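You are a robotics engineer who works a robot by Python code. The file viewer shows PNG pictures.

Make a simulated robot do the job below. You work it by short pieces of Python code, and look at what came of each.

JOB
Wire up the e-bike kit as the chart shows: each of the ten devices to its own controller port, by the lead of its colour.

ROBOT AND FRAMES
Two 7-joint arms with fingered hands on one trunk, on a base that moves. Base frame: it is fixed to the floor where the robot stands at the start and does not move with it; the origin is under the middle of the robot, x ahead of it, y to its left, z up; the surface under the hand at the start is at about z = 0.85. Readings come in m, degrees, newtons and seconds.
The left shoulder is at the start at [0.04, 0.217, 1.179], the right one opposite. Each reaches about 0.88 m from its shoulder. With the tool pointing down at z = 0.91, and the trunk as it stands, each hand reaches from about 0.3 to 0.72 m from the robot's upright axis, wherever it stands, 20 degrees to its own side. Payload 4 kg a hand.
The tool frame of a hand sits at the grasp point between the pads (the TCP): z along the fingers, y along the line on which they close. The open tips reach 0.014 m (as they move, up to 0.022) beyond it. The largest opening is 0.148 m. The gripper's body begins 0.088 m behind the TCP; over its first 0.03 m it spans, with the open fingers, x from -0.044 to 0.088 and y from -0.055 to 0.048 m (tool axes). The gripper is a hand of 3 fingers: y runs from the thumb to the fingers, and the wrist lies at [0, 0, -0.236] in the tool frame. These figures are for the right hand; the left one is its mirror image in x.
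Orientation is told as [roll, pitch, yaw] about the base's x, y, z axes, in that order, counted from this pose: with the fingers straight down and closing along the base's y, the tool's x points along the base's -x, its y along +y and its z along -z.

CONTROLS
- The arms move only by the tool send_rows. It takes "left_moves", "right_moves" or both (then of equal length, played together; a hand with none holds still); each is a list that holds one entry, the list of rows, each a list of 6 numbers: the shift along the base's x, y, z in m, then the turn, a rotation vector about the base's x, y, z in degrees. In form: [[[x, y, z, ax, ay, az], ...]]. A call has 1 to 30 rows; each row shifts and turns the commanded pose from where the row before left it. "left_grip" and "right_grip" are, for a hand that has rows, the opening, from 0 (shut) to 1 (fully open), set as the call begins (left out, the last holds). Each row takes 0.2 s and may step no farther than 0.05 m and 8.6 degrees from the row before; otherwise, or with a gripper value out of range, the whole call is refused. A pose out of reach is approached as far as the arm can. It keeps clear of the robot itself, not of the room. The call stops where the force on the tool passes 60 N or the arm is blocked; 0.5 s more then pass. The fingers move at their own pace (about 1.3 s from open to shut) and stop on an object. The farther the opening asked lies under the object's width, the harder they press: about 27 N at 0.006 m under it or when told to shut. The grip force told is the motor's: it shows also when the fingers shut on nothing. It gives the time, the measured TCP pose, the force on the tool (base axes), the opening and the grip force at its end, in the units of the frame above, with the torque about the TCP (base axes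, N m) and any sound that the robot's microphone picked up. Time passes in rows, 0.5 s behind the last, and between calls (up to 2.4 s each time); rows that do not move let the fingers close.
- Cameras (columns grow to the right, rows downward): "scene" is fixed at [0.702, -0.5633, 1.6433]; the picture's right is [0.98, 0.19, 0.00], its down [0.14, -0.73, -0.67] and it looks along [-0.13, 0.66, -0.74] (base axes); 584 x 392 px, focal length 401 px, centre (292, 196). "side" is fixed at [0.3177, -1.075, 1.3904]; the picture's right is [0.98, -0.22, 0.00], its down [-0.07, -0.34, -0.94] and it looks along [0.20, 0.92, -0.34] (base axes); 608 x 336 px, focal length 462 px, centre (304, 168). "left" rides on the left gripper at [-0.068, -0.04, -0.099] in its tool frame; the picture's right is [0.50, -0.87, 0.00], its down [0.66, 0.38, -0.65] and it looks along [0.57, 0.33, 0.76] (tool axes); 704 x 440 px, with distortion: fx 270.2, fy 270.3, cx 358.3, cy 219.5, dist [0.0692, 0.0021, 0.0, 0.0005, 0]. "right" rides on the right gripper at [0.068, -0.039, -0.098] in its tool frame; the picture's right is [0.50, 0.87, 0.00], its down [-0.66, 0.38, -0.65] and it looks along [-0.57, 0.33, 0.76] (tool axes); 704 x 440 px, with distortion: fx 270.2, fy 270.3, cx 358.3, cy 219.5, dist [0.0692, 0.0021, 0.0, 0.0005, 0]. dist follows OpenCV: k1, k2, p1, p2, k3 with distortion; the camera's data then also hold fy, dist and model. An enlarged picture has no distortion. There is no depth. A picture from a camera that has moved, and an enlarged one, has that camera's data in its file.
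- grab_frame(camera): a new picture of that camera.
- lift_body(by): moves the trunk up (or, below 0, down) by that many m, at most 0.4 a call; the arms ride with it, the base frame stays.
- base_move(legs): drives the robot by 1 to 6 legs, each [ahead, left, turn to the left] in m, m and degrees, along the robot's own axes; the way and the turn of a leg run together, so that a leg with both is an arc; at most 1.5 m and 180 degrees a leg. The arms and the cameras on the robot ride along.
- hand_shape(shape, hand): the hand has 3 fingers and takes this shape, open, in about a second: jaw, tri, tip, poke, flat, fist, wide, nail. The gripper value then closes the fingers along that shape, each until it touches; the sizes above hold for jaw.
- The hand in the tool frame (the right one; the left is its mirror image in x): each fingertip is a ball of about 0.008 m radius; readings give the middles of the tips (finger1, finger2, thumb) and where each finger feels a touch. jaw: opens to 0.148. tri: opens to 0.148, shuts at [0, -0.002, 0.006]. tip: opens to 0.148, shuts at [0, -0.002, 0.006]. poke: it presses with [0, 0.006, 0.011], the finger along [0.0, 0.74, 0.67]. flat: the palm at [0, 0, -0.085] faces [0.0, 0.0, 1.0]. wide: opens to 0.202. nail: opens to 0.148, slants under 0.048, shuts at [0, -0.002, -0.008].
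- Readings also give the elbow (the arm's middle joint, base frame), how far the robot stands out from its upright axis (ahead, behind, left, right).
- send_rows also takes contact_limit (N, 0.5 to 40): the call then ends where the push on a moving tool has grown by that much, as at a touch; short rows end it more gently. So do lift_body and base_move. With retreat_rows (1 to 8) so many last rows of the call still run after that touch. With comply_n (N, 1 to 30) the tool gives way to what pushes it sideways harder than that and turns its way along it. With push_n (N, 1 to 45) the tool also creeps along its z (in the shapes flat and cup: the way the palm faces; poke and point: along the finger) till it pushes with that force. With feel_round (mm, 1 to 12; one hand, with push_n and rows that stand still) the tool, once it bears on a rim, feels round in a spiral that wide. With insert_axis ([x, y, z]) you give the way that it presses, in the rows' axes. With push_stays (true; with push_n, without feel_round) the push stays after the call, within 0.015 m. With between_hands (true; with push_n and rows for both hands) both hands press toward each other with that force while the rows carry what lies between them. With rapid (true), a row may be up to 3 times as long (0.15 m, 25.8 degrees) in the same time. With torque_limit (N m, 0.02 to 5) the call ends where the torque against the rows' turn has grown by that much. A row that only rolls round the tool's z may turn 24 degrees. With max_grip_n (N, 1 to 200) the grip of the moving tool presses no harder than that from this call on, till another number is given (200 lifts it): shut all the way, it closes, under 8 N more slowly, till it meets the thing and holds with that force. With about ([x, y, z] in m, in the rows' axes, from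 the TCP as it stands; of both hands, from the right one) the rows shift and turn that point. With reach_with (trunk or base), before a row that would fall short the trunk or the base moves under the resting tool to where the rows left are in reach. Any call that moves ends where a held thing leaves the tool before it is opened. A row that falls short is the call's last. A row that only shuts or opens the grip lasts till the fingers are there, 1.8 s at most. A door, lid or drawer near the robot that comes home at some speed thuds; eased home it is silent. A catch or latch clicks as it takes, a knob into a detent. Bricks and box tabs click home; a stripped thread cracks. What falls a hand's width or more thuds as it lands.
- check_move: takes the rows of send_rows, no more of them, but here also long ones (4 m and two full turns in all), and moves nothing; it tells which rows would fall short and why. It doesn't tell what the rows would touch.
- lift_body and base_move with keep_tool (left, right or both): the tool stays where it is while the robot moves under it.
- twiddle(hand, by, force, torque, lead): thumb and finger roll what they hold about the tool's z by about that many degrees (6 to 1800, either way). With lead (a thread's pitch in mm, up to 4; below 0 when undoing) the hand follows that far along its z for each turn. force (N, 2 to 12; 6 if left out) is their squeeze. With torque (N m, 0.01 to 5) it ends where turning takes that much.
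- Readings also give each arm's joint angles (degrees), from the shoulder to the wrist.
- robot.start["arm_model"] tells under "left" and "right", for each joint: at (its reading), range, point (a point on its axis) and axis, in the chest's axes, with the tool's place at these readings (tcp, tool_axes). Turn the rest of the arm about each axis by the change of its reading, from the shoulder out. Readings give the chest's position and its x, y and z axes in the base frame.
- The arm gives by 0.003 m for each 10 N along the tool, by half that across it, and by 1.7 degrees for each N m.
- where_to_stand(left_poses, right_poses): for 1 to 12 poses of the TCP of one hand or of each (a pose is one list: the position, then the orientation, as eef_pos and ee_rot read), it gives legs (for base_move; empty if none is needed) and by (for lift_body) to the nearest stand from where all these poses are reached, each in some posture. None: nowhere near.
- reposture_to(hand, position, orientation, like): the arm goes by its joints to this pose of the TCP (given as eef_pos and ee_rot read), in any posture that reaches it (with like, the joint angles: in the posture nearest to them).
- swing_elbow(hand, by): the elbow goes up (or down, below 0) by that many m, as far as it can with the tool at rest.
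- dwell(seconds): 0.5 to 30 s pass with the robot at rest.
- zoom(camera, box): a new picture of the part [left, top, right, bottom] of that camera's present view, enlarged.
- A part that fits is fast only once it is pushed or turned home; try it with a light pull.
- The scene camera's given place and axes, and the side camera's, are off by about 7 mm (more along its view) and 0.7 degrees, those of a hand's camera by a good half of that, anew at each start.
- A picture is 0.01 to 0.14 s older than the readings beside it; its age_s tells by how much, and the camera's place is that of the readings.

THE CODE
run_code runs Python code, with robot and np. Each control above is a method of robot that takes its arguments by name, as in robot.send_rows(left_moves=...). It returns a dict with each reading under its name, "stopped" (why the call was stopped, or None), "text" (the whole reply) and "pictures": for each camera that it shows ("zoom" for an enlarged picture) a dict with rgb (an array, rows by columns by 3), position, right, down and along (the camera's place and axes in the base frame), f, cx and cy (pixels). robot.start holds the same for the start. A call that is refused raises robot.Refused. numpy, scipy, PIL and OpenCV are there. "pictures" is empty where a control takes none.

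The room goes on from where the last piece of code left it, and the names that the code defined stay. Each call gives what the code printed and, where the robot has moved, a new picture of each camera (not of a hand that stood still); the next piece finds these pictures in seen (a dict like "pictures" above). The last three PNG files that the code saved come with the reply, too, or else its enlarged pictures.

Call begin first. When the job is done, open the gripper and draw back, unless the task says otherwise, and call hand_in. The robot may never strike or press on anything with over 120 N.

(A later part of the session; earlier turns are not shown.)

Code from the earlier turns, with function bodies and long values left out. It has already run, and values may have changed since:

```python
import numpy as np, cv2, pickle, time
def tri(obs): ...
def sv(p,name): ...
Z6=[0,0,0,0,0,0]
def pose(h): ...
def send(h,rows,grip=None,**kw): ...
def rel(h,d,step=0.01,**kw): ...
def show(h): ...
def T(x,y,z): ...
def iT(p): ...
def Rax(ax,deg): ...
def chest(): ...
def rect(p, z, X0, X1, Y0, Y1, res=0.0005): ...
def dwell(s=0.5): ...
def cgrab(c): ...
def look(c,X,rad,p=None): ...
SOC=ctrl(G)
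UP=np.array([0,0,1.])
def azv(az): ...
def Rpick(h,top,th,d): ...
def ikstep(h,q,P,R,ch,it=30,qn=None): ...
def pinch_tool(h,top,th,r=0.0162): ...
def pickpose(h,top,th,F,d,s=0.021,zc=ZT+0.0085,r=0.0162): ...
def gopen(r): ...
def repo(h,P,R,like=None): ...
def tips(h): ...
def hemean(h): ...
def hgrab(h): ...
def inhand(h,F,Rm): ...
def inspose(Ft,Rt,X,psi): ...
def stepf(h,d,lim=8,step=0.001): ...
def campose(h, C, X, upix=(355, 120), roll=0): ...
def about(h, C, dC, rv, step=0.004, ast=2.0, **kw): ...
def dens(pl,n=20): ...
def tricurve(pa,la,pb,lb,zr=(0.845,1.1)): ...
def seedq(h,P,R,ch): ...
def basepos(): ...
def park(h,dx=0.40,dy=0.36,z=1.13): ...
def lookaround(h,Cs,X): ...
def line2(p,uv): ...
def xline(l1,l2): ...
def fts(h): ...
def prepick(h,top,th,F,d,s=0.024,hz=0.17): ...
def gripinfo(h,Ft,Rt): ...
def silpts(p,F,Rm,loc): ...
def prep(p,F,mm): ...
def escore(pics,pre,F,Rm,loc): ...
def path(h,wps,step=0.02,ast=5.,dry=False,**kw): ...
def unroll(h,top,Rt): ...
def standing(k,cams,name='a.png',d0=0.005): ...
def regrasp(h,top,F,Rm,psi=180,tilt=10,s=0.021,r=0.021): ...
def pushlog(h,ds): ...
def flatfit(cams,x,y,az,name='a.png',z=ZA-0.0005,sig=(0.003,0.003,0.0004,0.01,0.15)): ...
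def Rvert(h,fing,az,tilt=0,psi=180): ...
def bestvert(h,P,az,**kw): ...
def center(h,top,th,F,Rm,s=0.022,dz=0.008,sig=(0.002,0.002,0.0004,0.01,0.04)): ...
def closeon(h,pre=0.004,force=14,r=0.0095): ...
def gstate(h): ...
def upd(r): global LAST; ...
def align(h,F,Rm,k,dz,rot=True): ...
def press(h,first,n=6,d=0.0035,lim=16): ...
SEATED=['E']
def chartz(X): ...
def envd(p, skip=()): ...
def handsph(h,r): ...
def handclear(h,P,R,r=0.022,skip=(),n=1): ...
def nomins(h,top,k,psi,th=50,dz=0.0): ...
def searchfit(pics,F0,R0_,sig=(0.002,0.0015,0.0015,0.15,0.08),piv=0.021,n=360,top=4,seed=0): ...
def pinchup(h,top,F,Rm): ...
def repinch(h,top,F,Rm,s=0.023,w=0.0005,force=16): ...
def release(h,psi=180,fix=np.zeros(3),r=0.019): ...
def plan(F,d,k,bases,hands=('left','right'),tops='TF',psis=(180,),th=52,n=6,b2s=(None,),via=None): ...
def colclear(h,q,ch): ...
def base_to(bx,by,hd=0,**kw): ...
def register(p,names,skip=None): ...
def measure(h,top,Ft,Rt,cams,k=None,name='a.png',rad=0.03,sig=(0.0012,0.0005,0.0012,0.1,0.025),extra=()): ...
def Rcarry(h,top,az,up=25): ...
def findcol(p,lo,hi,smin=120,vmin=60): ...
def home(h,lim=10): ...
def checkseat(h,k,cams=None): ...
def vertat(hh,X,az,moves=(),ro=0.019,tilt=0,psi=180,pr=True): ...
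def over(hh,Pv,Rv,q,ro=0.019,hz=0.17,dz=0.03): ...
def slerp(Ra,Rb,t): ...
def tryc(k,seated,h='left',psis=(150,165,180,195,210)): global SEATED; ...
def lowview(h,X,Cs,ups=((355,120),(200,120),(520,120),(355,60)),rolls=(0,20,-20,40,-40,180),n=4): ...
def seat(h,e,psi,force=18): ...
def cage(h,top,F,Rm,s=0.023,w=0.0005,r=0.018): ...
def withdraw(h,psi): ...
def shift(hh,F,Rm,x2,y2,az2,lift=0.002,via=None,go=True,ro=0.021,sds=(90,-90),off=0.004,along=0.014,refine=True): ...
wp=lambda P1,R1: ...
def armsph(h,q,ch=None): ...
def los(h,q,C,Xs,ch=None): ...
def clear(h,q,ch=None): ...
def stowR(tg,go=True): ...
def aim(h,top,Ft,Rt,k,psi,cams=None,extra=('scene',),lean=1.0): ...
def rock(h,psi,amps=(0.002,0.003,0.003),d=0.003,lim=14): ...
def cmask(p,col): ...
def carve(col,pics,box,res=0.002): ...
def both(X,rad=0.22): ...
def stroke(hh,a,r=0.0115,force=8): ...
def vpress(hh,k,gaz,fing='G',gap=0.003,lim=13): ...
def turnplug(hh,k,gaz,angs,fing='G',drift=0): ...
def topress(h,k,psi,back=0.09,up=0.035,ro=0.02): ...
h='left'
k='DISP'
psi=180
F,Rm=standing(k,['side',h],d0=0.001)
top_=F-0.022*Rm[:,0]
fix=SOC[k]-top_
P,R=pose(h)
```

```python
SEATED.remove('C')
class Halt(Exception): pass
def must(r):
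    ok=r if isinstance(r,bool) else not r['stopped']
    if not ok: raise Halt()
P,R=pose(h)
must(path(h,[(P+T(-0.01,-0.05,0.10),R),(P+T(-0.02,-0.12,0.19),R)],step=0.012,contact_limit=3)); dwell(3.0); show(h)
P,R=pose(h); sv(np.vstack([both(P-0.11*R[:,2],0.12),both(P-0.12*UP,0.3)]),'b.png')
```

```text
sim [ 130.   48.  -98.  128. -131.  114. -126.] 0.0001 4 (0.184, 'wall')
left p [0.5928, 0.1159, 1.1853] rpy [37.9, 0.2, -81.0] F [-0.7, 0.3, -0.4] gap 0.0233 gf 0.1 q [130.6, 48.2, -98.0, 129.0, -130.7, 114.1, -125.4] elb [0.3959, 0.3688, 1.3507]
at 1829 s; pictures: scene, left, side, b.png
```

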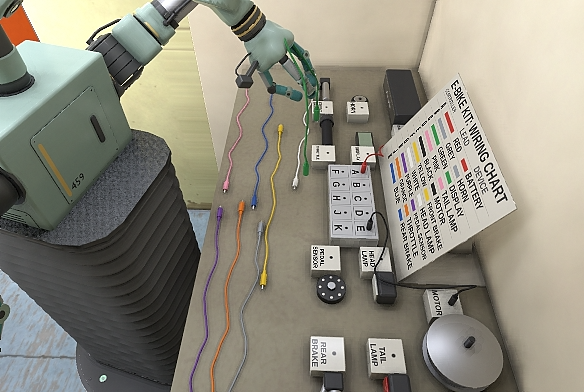

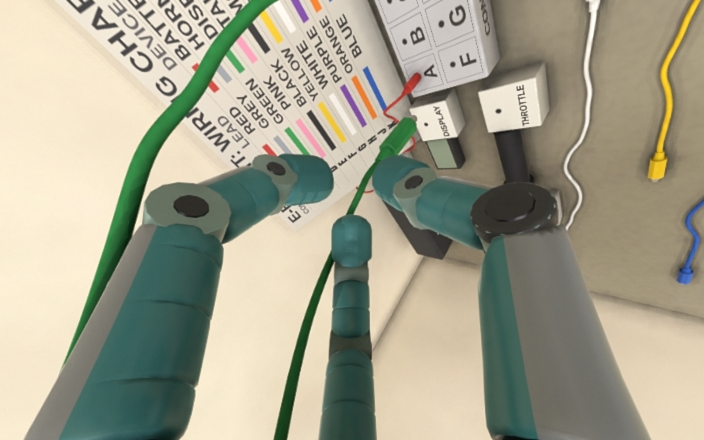

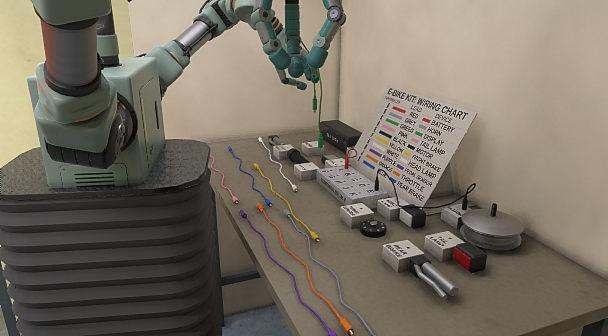

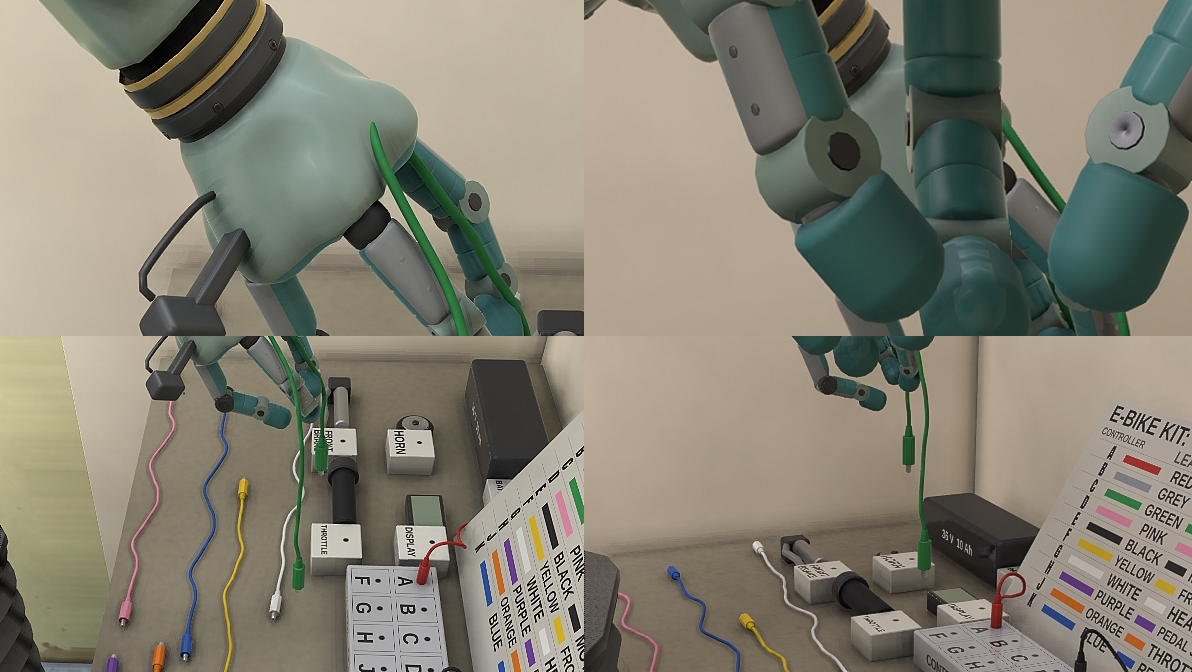

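```python
Rp=Rpick(h,'T',52,azv(-90)); P,R=pose(h)
must(path(h,[(T(0.595,-0.08,1.17),slerp(R,Rp,0.5)),(T(0.585,-0.19,1.13),Rp)],step=0.012,ast=4,contact_limit=3)); dwell(3.0); show(h)
P,R=pose(h); sv(np.vstack([both(P-0.09*R[:,2],0.12),both(P-0.12*UP,0.3)]),'b.png')
```

```text
sim [  82.   41.  -60.  110. -102.   74.  -27.] 0.0 20 (0.201, 'table')
  >> heard: thud
left p [0.6082, -0.0937, 1.1307] rpy [-51.9, 0.3, 9.4] F [0.0, -0.2, 0.2] gap 0.0233 gf 0.1 q [79.8, 39.3, -56.1, 111.2, -105.6, 78.5, -26.9] elb [0.4834, 0.3218, 1.1448]
at 1843 s; pictures: scene, left, side, b.png
```

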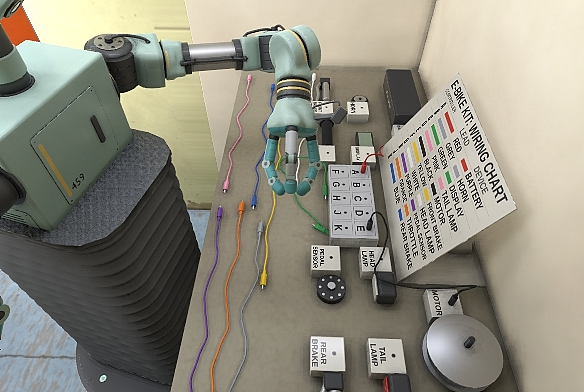

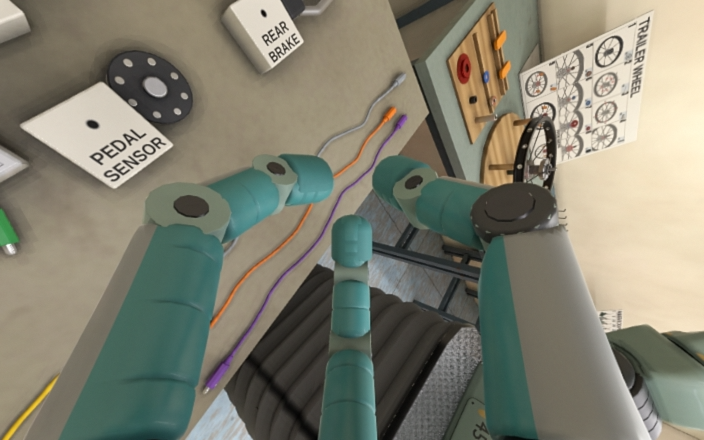

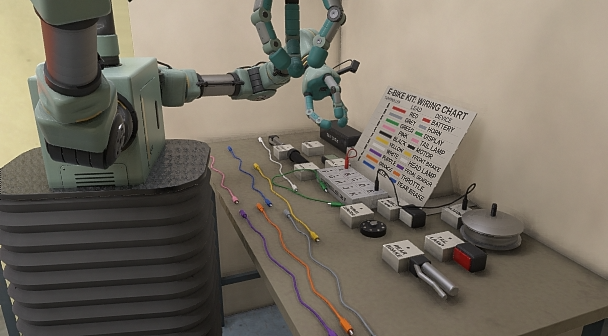

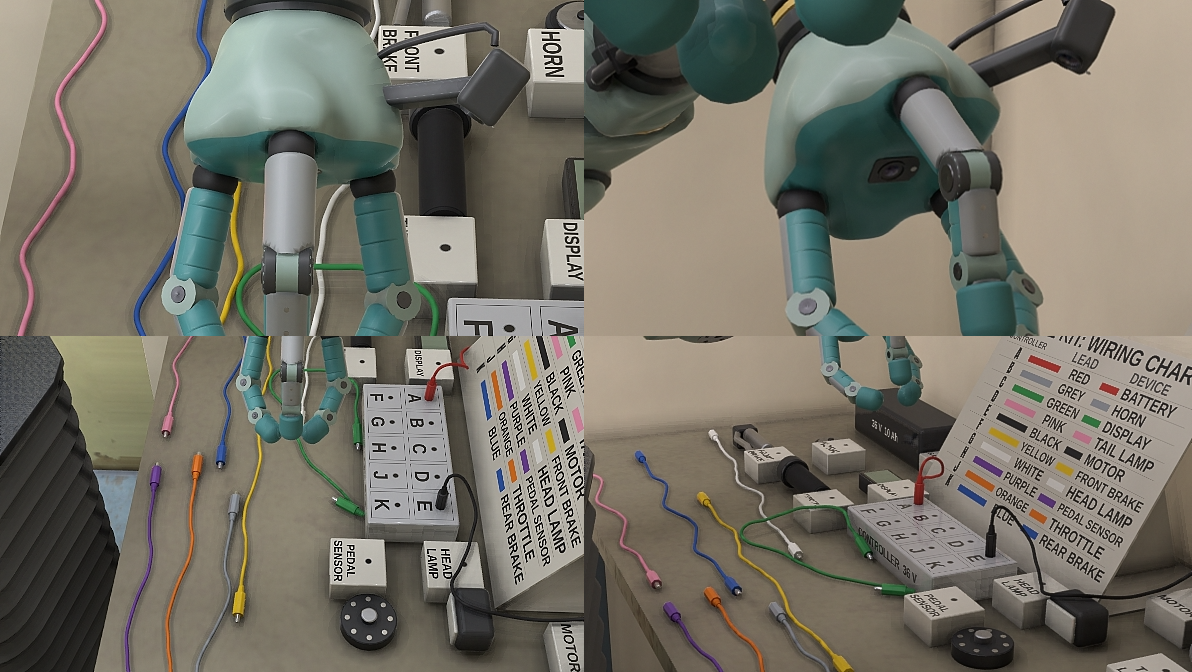

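```python
park('left',dx=0.36,dy=0.42)
z=look('scene',T(0.6,0.0,0.86),0.3); sv(rect(z,0.854,0.45,0.82,-0.3,0.3,res=0.0005),'c.png')
sv(both(T(0.64,0.0,0.87),0.16),'b.png')
checkseat('left','A',['scene','side']); checkseat('left','E',['scene','side'])
```

```text
left p [0.5135, 0.3095, 1.1295] rpy [0.3, 0.0, 114.2] F [-0.3, -0.9, -0.6] gap 0.0233 gf 0.0 q [125.0, 73.9, -96.1, 109.6, -130.2, 147.3, 9.3] elb [0.3081, 0.4676, 1.2531]
A face-hole mm [0.2 0.3 0.1] d [-0.028  0.005 -1.   ] 193 [94, 117]
E face-hole mm [ 0.1  0.3 -0.4] d [ 0.022  0.033 -0.999] 186 [78, 112]
at 1845 s; pictures: scene, left, side, c.png, b.png, a.png
```

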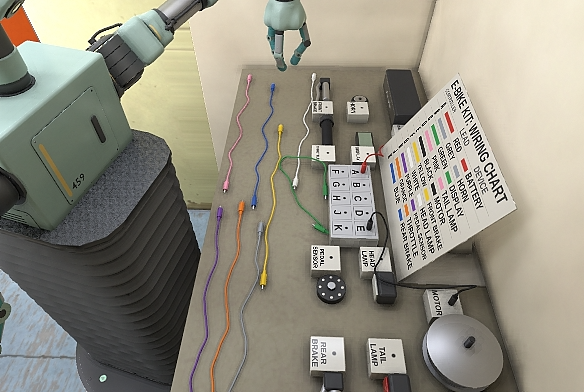

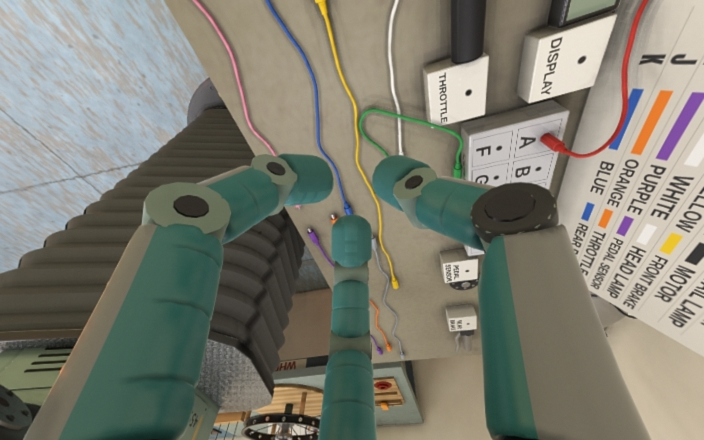

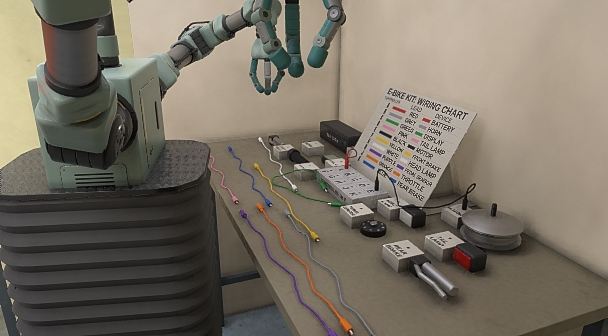

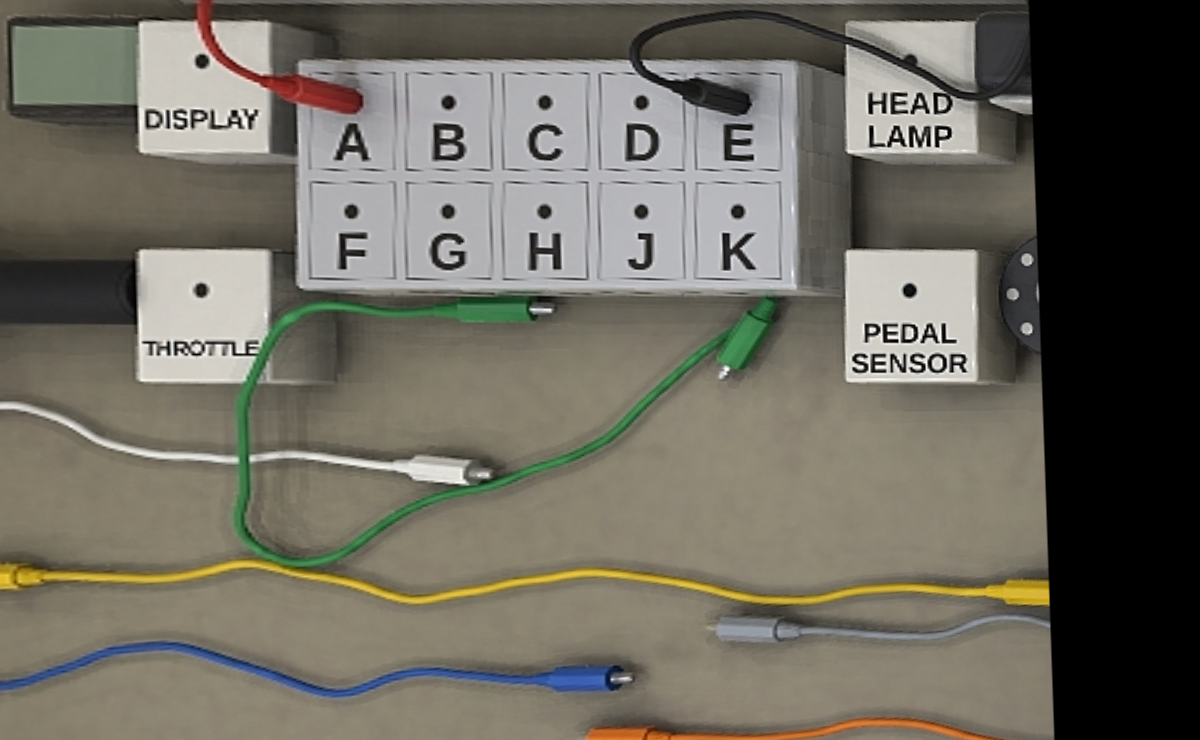

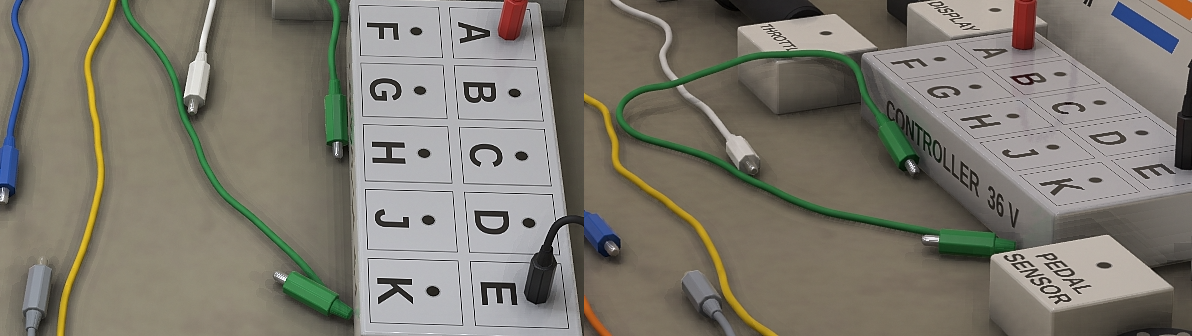

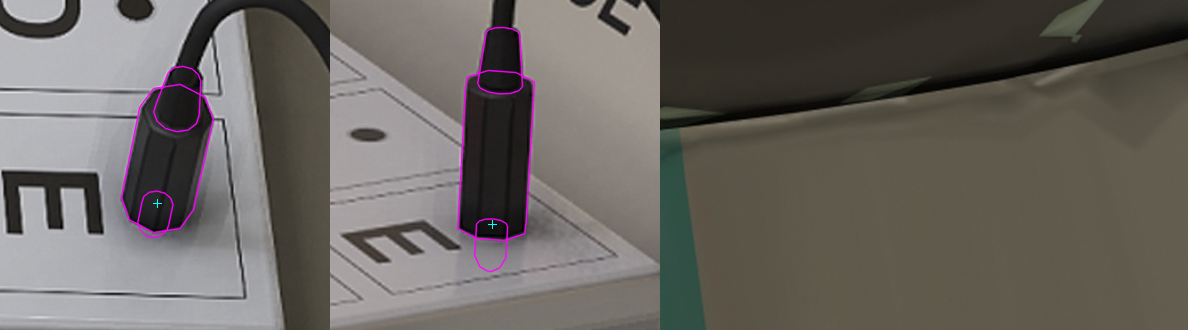

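```python
hh='left'
Rv=Rvert(hh,'F',90); Pv=T(0.595,0.135,0.89); q=seedq(hh,Pv,Rv,chest()); print(q.round(0))
over(hh,Pv,Rv,q,ro=0.024,hz=0.17,dz=0.07)
pl=cgrab(hh); pa=look('scene',T(0.6,0.11,0.88),0.14); pb=look('side',T(0.6,0.11,0.88),0.14)
G=carve('green',[pl,pa,pb],[(0.53,0.68),(0.09,0.2),(0.85,0.93)],res=0.0012)
for x in np.arange(0.54,0.68,0.01):
    grp=G[np.abs(G[:,0]-x)<0.002]
    if len(grp): print(round(x,3),grp.mean(0).round(3),grp.std(0).round(3),len(grp))
print(iT(tips(hh))); sv(np.hstack([pa['rgb'][28:364],pb['rgb']]),'a.png')
```

```text
[  74.   64.  -80.  113. -132.  108.   -2.]
sim [  87.   65.  -84.  114. -128.  115.   -5.] 0.0 30 (0.18, 'wall')
0.54 [0.542 0.134 0.854] [0.001 0.002 0.001] 26
0.55 [0.551 0.131 0.854] [0.001 0.02  0.003] 34
0.56 [0.56  0.134 0.858] [0.001 0.03  0.006] 44
0.57 [0.57  0.161 0.866] [0.001 0.017 0.003] 33
0.58 [0.581 0.161 0.87 ] [0.001 0.001 0.001] 17
0.59 [0.59  0.157 0.874] [0.001 0.001 0.001] 23
0.6 [0.6   0.152 0.878] [0.001 0.001 0.001] 30
0.61 [0.61  0.148 0.882] [0.001 0.001 0.001] 23
0.62 [0.62  0.144 0.885] [0.001 0.001 0.001] 21
0.63 [0.63  0.139 0.887] [0.001 0.001 0.001] 30
0.64 [0.64  0.133 0.888] [0.001 0.001 0.001] 24
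0.65 [0.65  0.126 0.889] [0.001 0.001 0.001] 29
0.66 [0.66  0.115 0.889] [0.001 0.004 0.002] 61
[[0.5945 0.1584 0.9564]
 [0.5727 0.1217 0.9556]
 [0.6151 0.1221 0.9551]]
at 1850 s; pictures: scene, left, side, a.png
```

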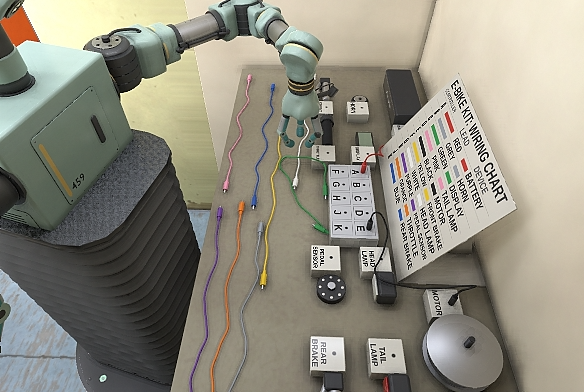

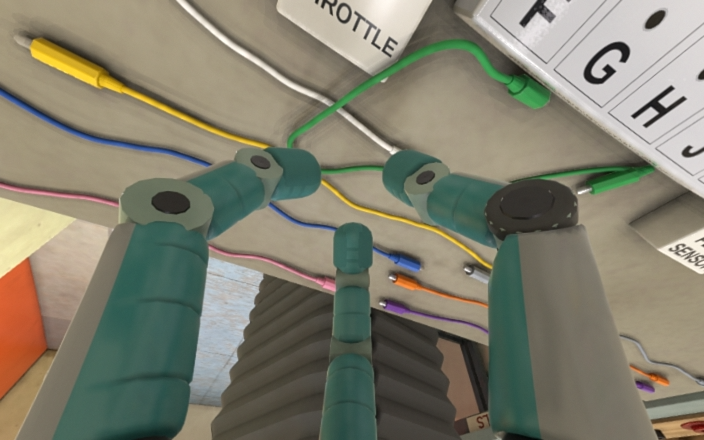

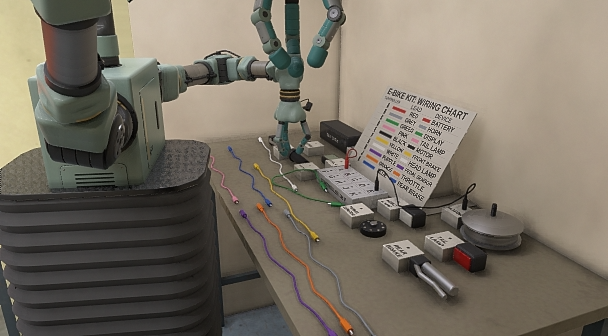

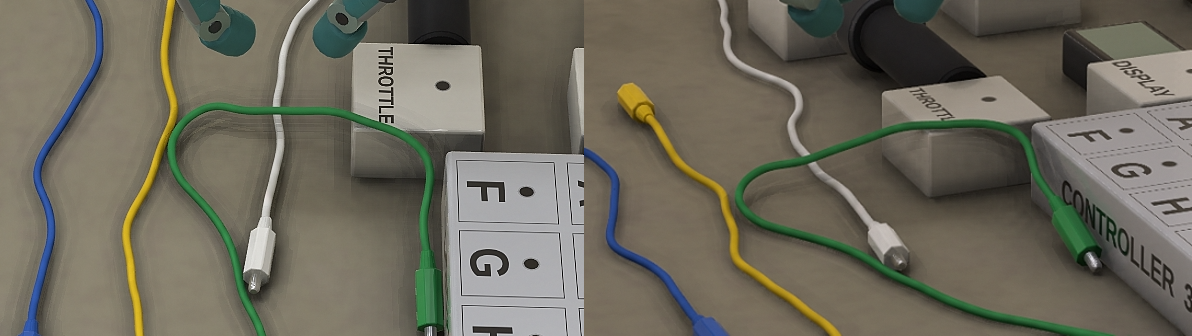

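```python
Rv=Rvert(hh,'F',64); Pv=T(0.597,0.154,0.8715)-0.002*azv(64); print(handclear(hh,Pv,Rv,0.02,n=2))
send(hh,[Z6],grip=gopen(0.02))
must(path(hh,[(Pv+0.035*UP,Rv),(Pv,Rv)],step=0.005,contact_limit=3))
r=send(hh,[Z6]*4,grip=gopen(0.0088),max_grip_n=6); gstate(hh)
Rt_=Rax(azv(90),-12)@Rv
must(path(hh,[(T(0.595,0.12,0.95),Rv),(T(0.59,0.02,1.06),Rt_)],step=0.01,contact_limit=3)); dwell(2.0)
sv(both(T(0.6,0.02,0.95),0.24),'a.png')
```

```text
[(0.0052, 'Tk1', 'THR'), (0.0053, 'f2k1', 'THR')]
sim [  78.   66.  -89.  111. -128.   99.  -26.] 0.0 30 (0.149, 'cableA')
1858.3 gf 5.9 gap 0.0003 [[-0.0047, 0.0032, 0.0077], [0.0054, 0.0024, 0.0074], [0.0001, -0.0054, 0.0076]] None
sim [ 102.   49.  -84.  120. -129.  122.  -12.] 0.0 24 (0.19, 'wall')
at 1871 s; pictures: scene, left, side, a.png
```

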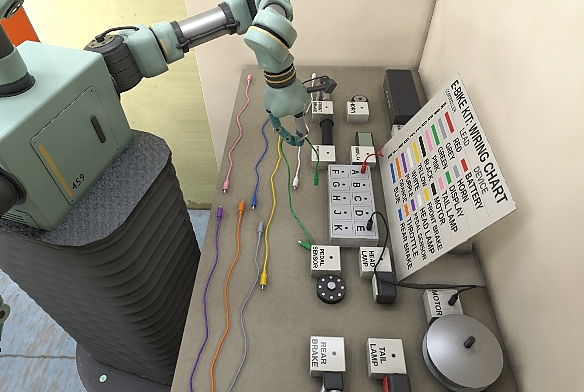

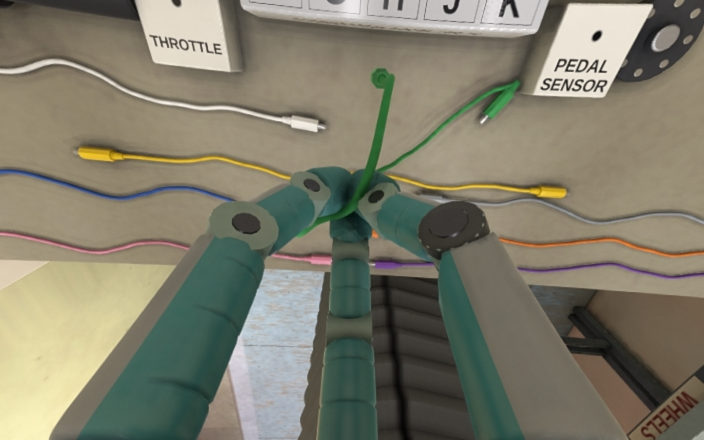

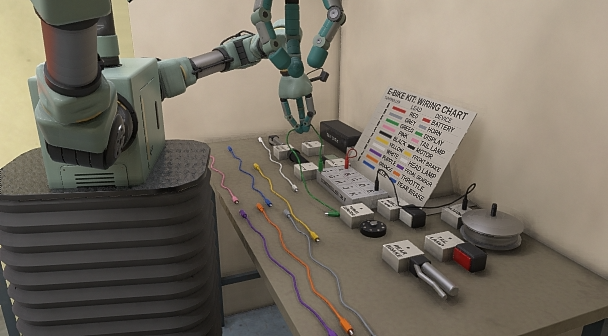

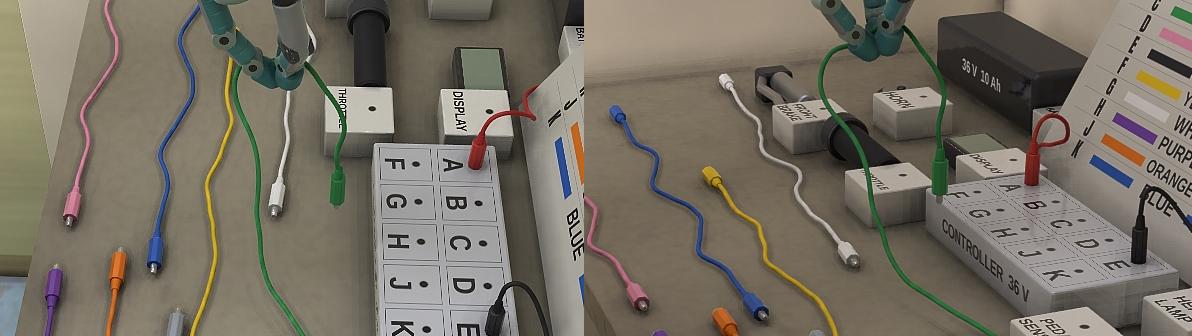

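```python
R2=Rax(azv(90),-22)@Rax(UP,105)@Rv
must(path(hh,[(T(0.585,-0.06,1.14),Rax(azv(90),-15)@Rax(UP,60)@Rv),(T(0.58,-0.16,1.255),R2)],step=0.012,ast=5,contact_limit=3)); dwell(5.0); show(hh)
sv(both(T(0.58,-0.15,1.03),0.4),'a.png')
```

```text
sim [ 123.   16.  -81.   90. -131.  137.   87.] 0.0001 24 (0.295, 'table')
left p [0.5995, -0.0645, 1.2537] rpy [-15.1, 16.2, 146.0] F [0.4, -0.2, -1.0] gap 0.0003 gf 6.3 q [123.5, 16.4, -81.2, 90.9, -131.2, 137.1, 87.1] elb [0.4756, 0.1842, 1.3849]
at 1888 s; pictures: scene, left, side, a.png
```

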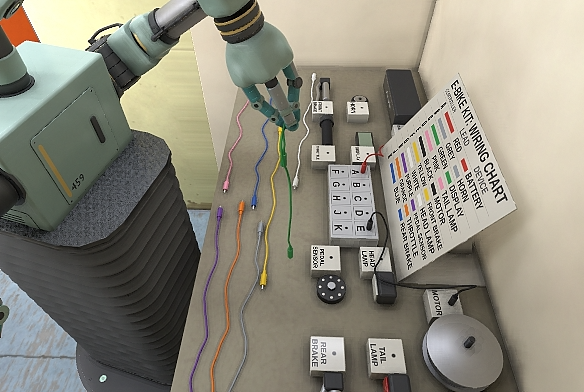

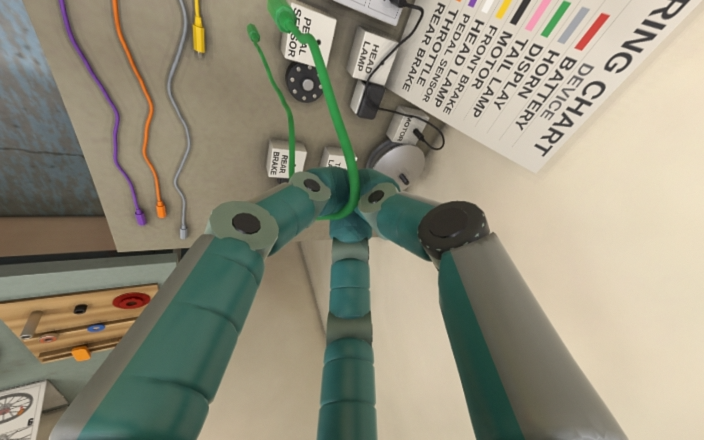

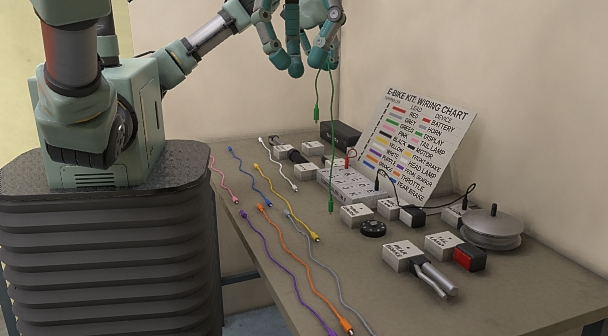

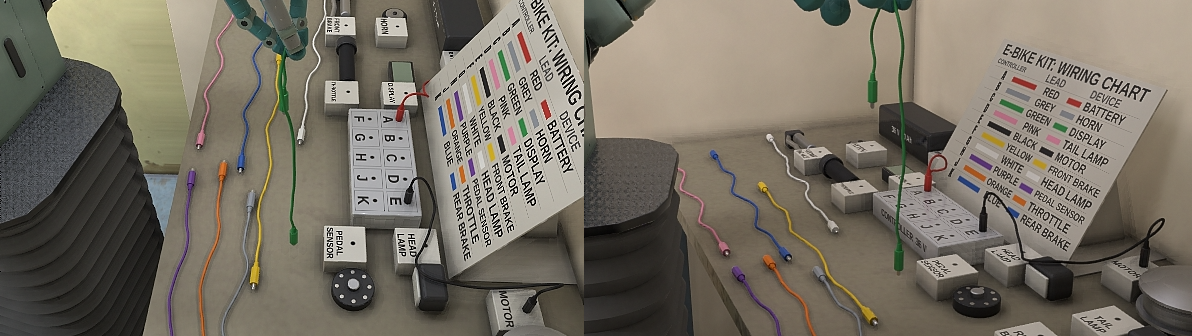

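```python
ps=cgrab('scene'); pd=cgrab('side')
Bp,e1=tri([(ps,(290,259)),(pd,(331,214))]); Ap,e2=tri([(ps,(284,168)),(pd,(316,123))]); P,R=pose(hh)
print(iT(Bp),e1,iT(Ap),e2,iT(P))
oB=iT(Bp-P); oA=iT(Ap-P); Lb=-oB[2]; La=-oA[2]; print(oB,oA)
x0=0.583-oB[0]; yb=-0.29
ztouch=0.851+Lb
wps=[(T(x0,yb-oB[1],ztouch+0.02),R)]
must(path(hh,wps,step=0.015)); dwell(3.0)
wps=[(T(x0,yb-oB[1]+0.01,ztouch-0.005),R),(T(x0,yb-oB[1]+0.07,ztouch-0.04),R),(T(0.583,yb+0.2,0.851+La+0.05),Rax(azv(90),10)@R)]
must(path(hh,wps,step=0.008,contact_limit=3)); dwell(2.0)
sv(both(T(0.58,-0.15,0.95),0.3),'a.png')
```

```text
[ 0.5823 -0.1865  0.8915] [0.0003, 0.0003] [ 0.5694 -0.1204  1.1052] [0.0004, 0.0004] [ 0.5815 -0.1595  1.2537]
[ 0.0008 -0.027  -0.3622] [-0.012   0.0392 -0.1485]
sim [ 122.    1.  -85.   74. -130.  130.   90.] 0.0001 24 (0.339, 'table')
sim [ 104.   32.  -89.  113. -127.  116.  106.] 0.0 25 (0.282, 'table')
at 1907 s; pictures: scene, left, side, a.png
```

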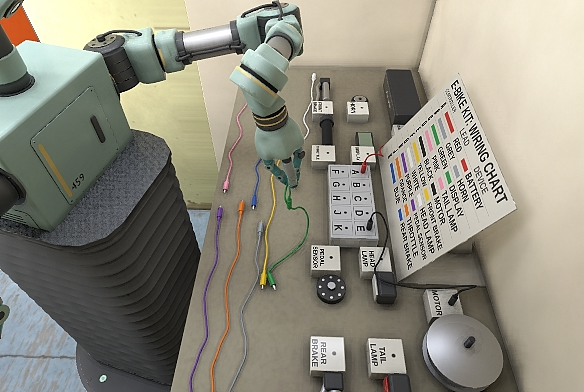

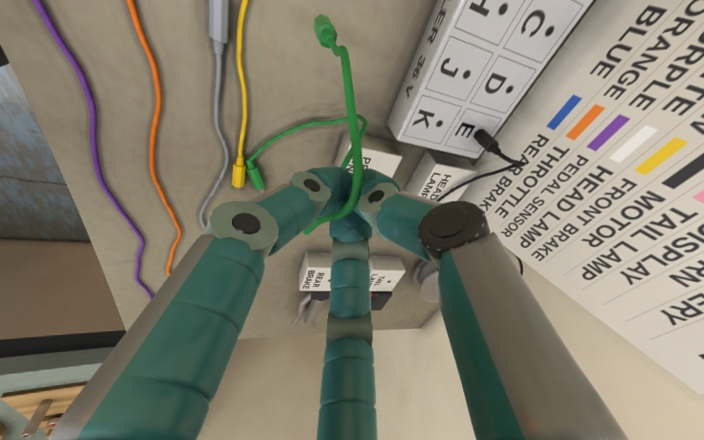

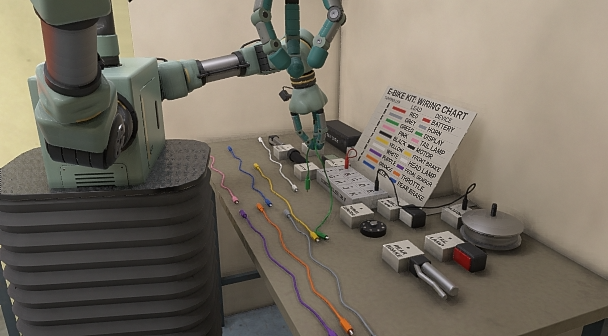

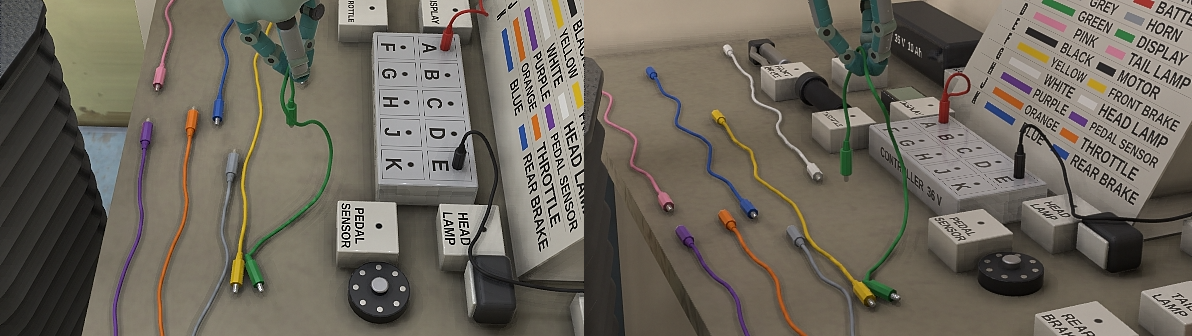

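```python
P,R=pose(hh)
must(path(hh,[(T(0.625,-0.02,1.06),R),(T(0.635,0.075,1.05),R)],step=0.008,contact_limit=3)); dwell(3.0)
a1=both(T(0.6,-0.05,0.93),0.26)
pl=cgrab(hh); G=carve('green',[pl,look('scene',T(0.62,0.1,0.93),0.14),look('side',T(0.62,0.1,0.93),0.14)],[(0.58,0.68),(0.07,0.16),(0.87,0.96)],res=0.0015)
lo=G[G[:,2]<G[:,2].min()+0.006].mean(0); print(lo,iT(pose(hh)[0])); sv(a1,'a.png')
```

```text
sim [ 102.   56.  -87.  113. -130.  117.   81.] 0.0 30 (0.224, 'wall')
[0.6319 0.1113 0.91  ] [0.6367 0.0723 1.0506]
at 1919 s; pictures: scene, left, side, a.png
```

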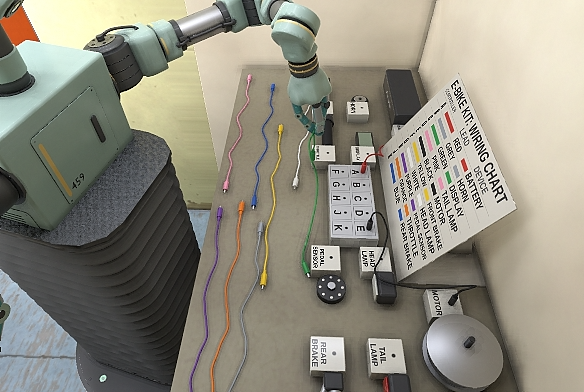

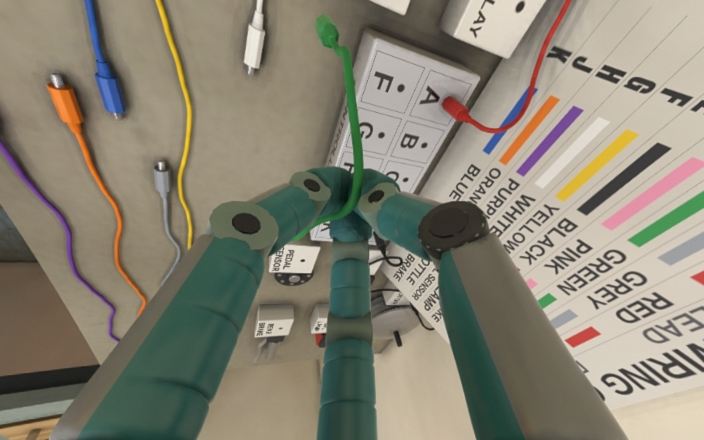

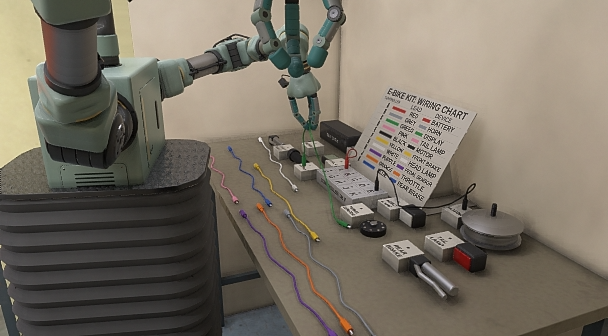

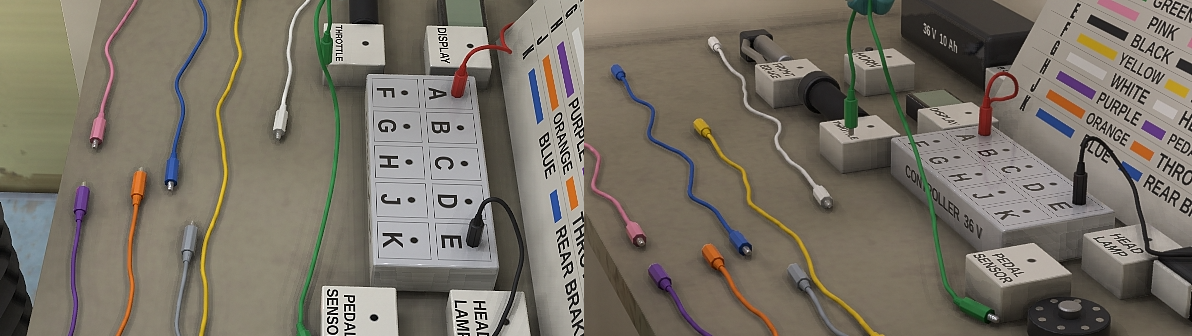

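```python
P,R=pose(hh)
must(path(hh,[(T(0.59,0.13,1.03),R),(T(0.576,0.205,1.01),R)],step=0.008,contact_limit=3)); dwell(3.0)
a1=both(T(0.59,0.05,0.92),0.28)
must(path(hh,[(T(0.576,0.20,0.995),R),(T(0.574,0.165,0.96),R),(T(0.572,0.135,0.90),R),(T(0.572,0.13,0.885),R)],step=0.008,contact_limit=3)); dwell(2.0)
sv(np.vstack([a1,both(T(0.59,0.05,0.90),0.28)]),'a.png')
```

```text
sim [  97.   81.  -86.  126. -130.  113.   71.] 0.0 18 (0.122, 'wall')
sim [  79.   69.  -91.  129. -142.   98.   96.] 0.0001 14 (0.121, 'wall')
at 1938 s; pictures: scene, left, side, a.png
```

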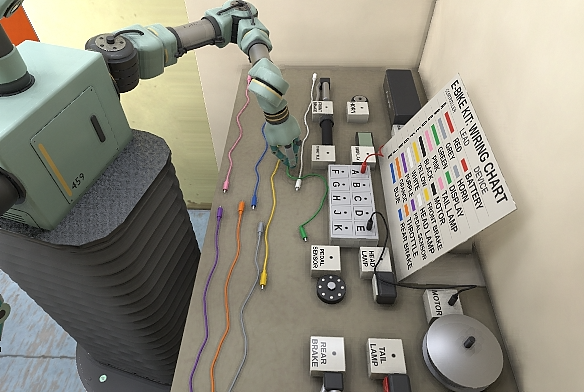

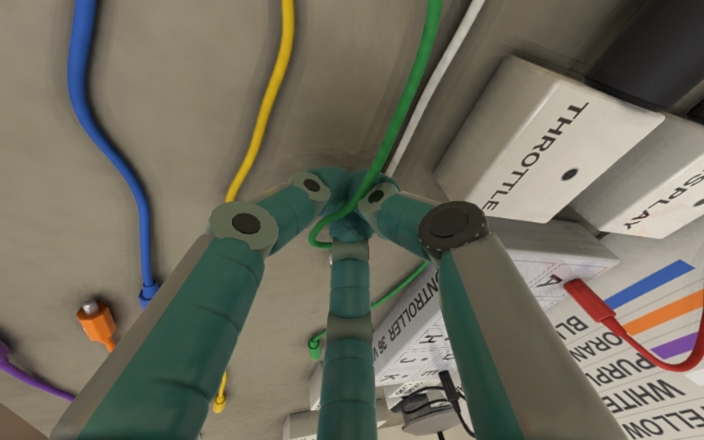

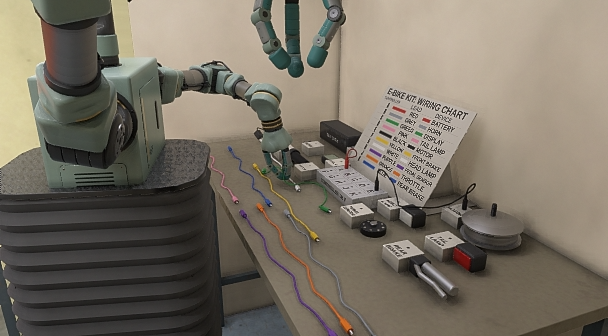

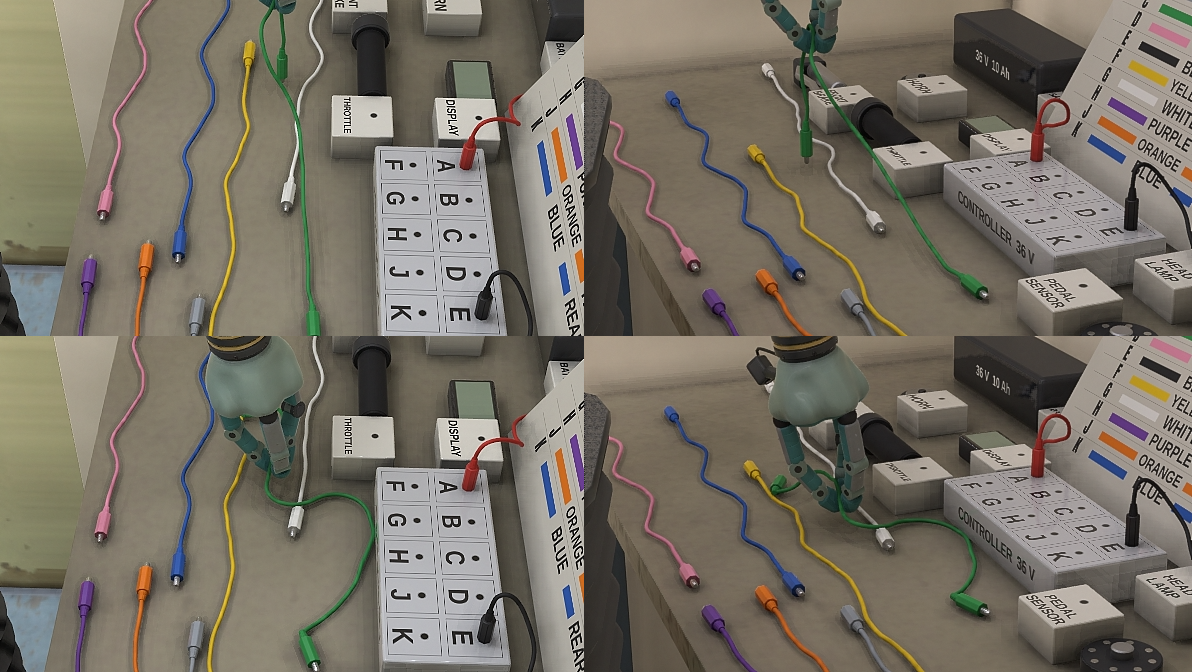

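```python
send(hh,[Z6]*5,grip=gopen(0.032)); dwell(2.0)
must(rel(hh,[0,0,0.10],step=0.008,contact_limit=3)); must(rel(hh,T(-0.03,0.1,0.08),step=0.02)); dwell(3.0)
z=look('scene',T(0.6,0.08,0.86),0.34); sv(rect(z,0.854,0.45,0.82,-0.2,0.4,res=0.0005),'c.png')
```

```text
at 1952 s; pictures: scene, left, side, c.png
```

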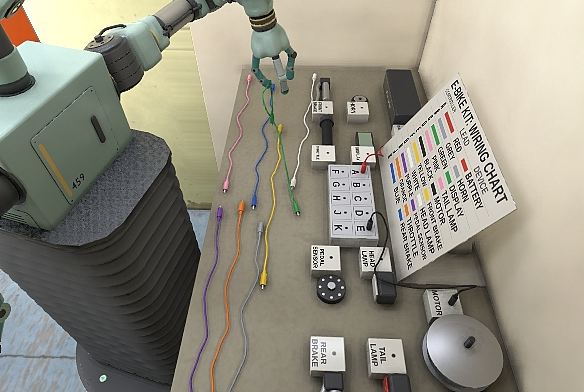

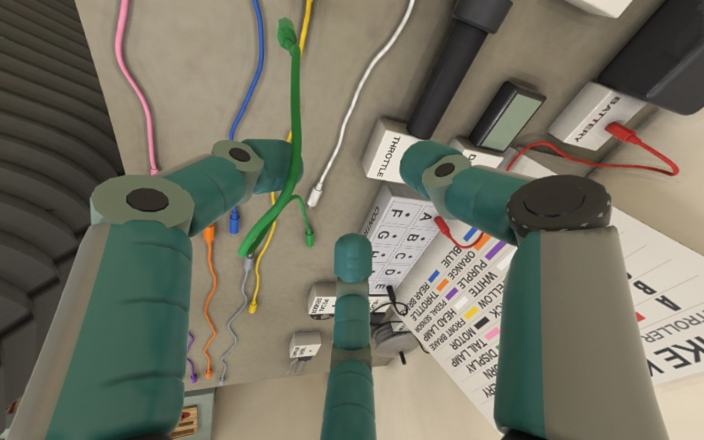

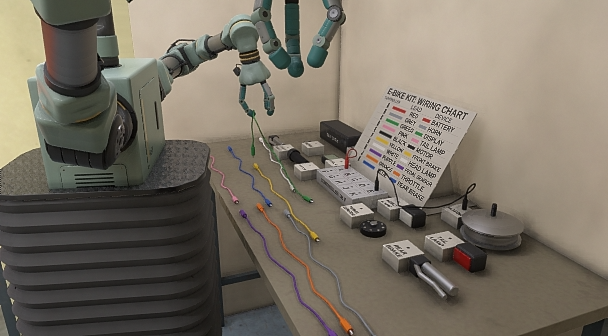

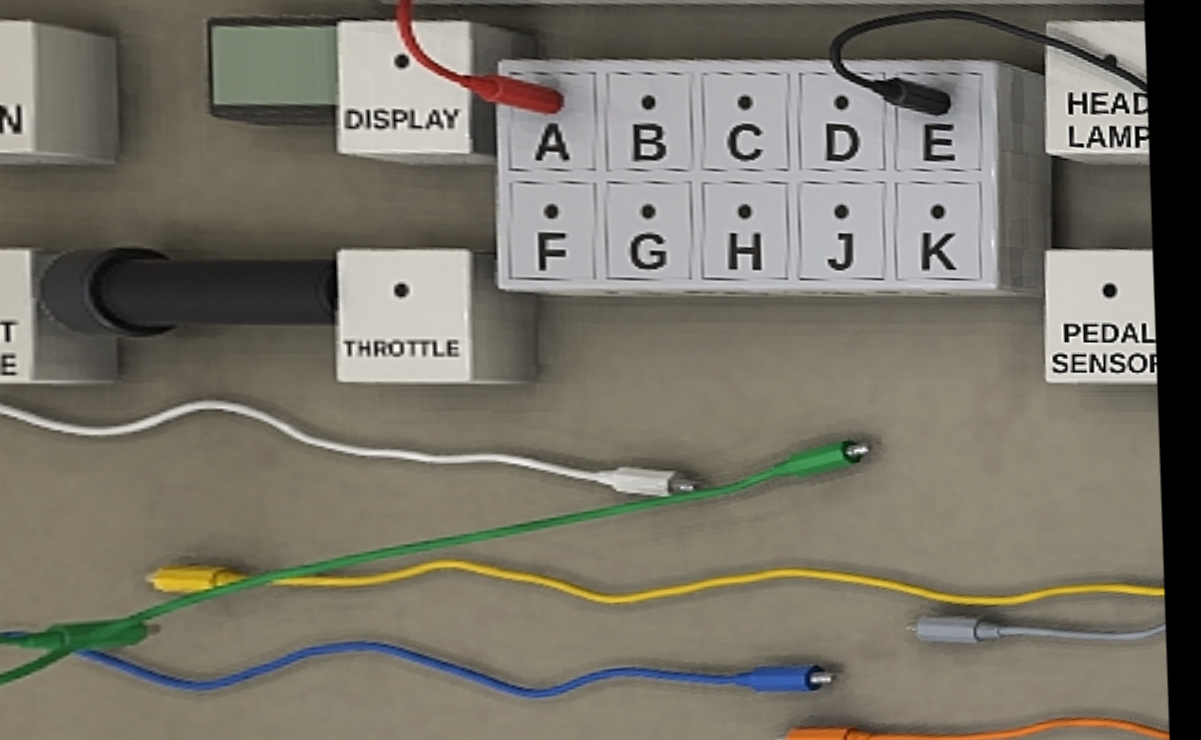

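```python
import inspect
import time
show('left'); show('right'); print(basepos())
both(T(0.55,0.15,0.95),0.25)
p=cgrab('left'); sv(p,'b.png')
```

```text
left p [0.4982, 0.3135, 1.0655] rpy [-8.5, 9.1, 147.4] F [0.1, 0.3, 0.1] gap 0.0475 gf 0.2 q [104.0, 85.2, -78.9, 128.3, -130.3, 128.4, 60.6] elb [0.2594, 0.4894, 1.1981]
right p [0.4331, -0.5231, 1.3207] rpy [-12.8, 21.7, 52.0] F [0.6, -1.2, 0.4] gap 0.0233 gf 0.1 q [166.6, 41.2, -138.9, 92.6, -127.9, 153.1, -9.3] elb [0.1955, -0.5285, 1.4513]
[  0.1001  -0.0908 -14.8   ]
at 1952 s; pictures: b.png
```

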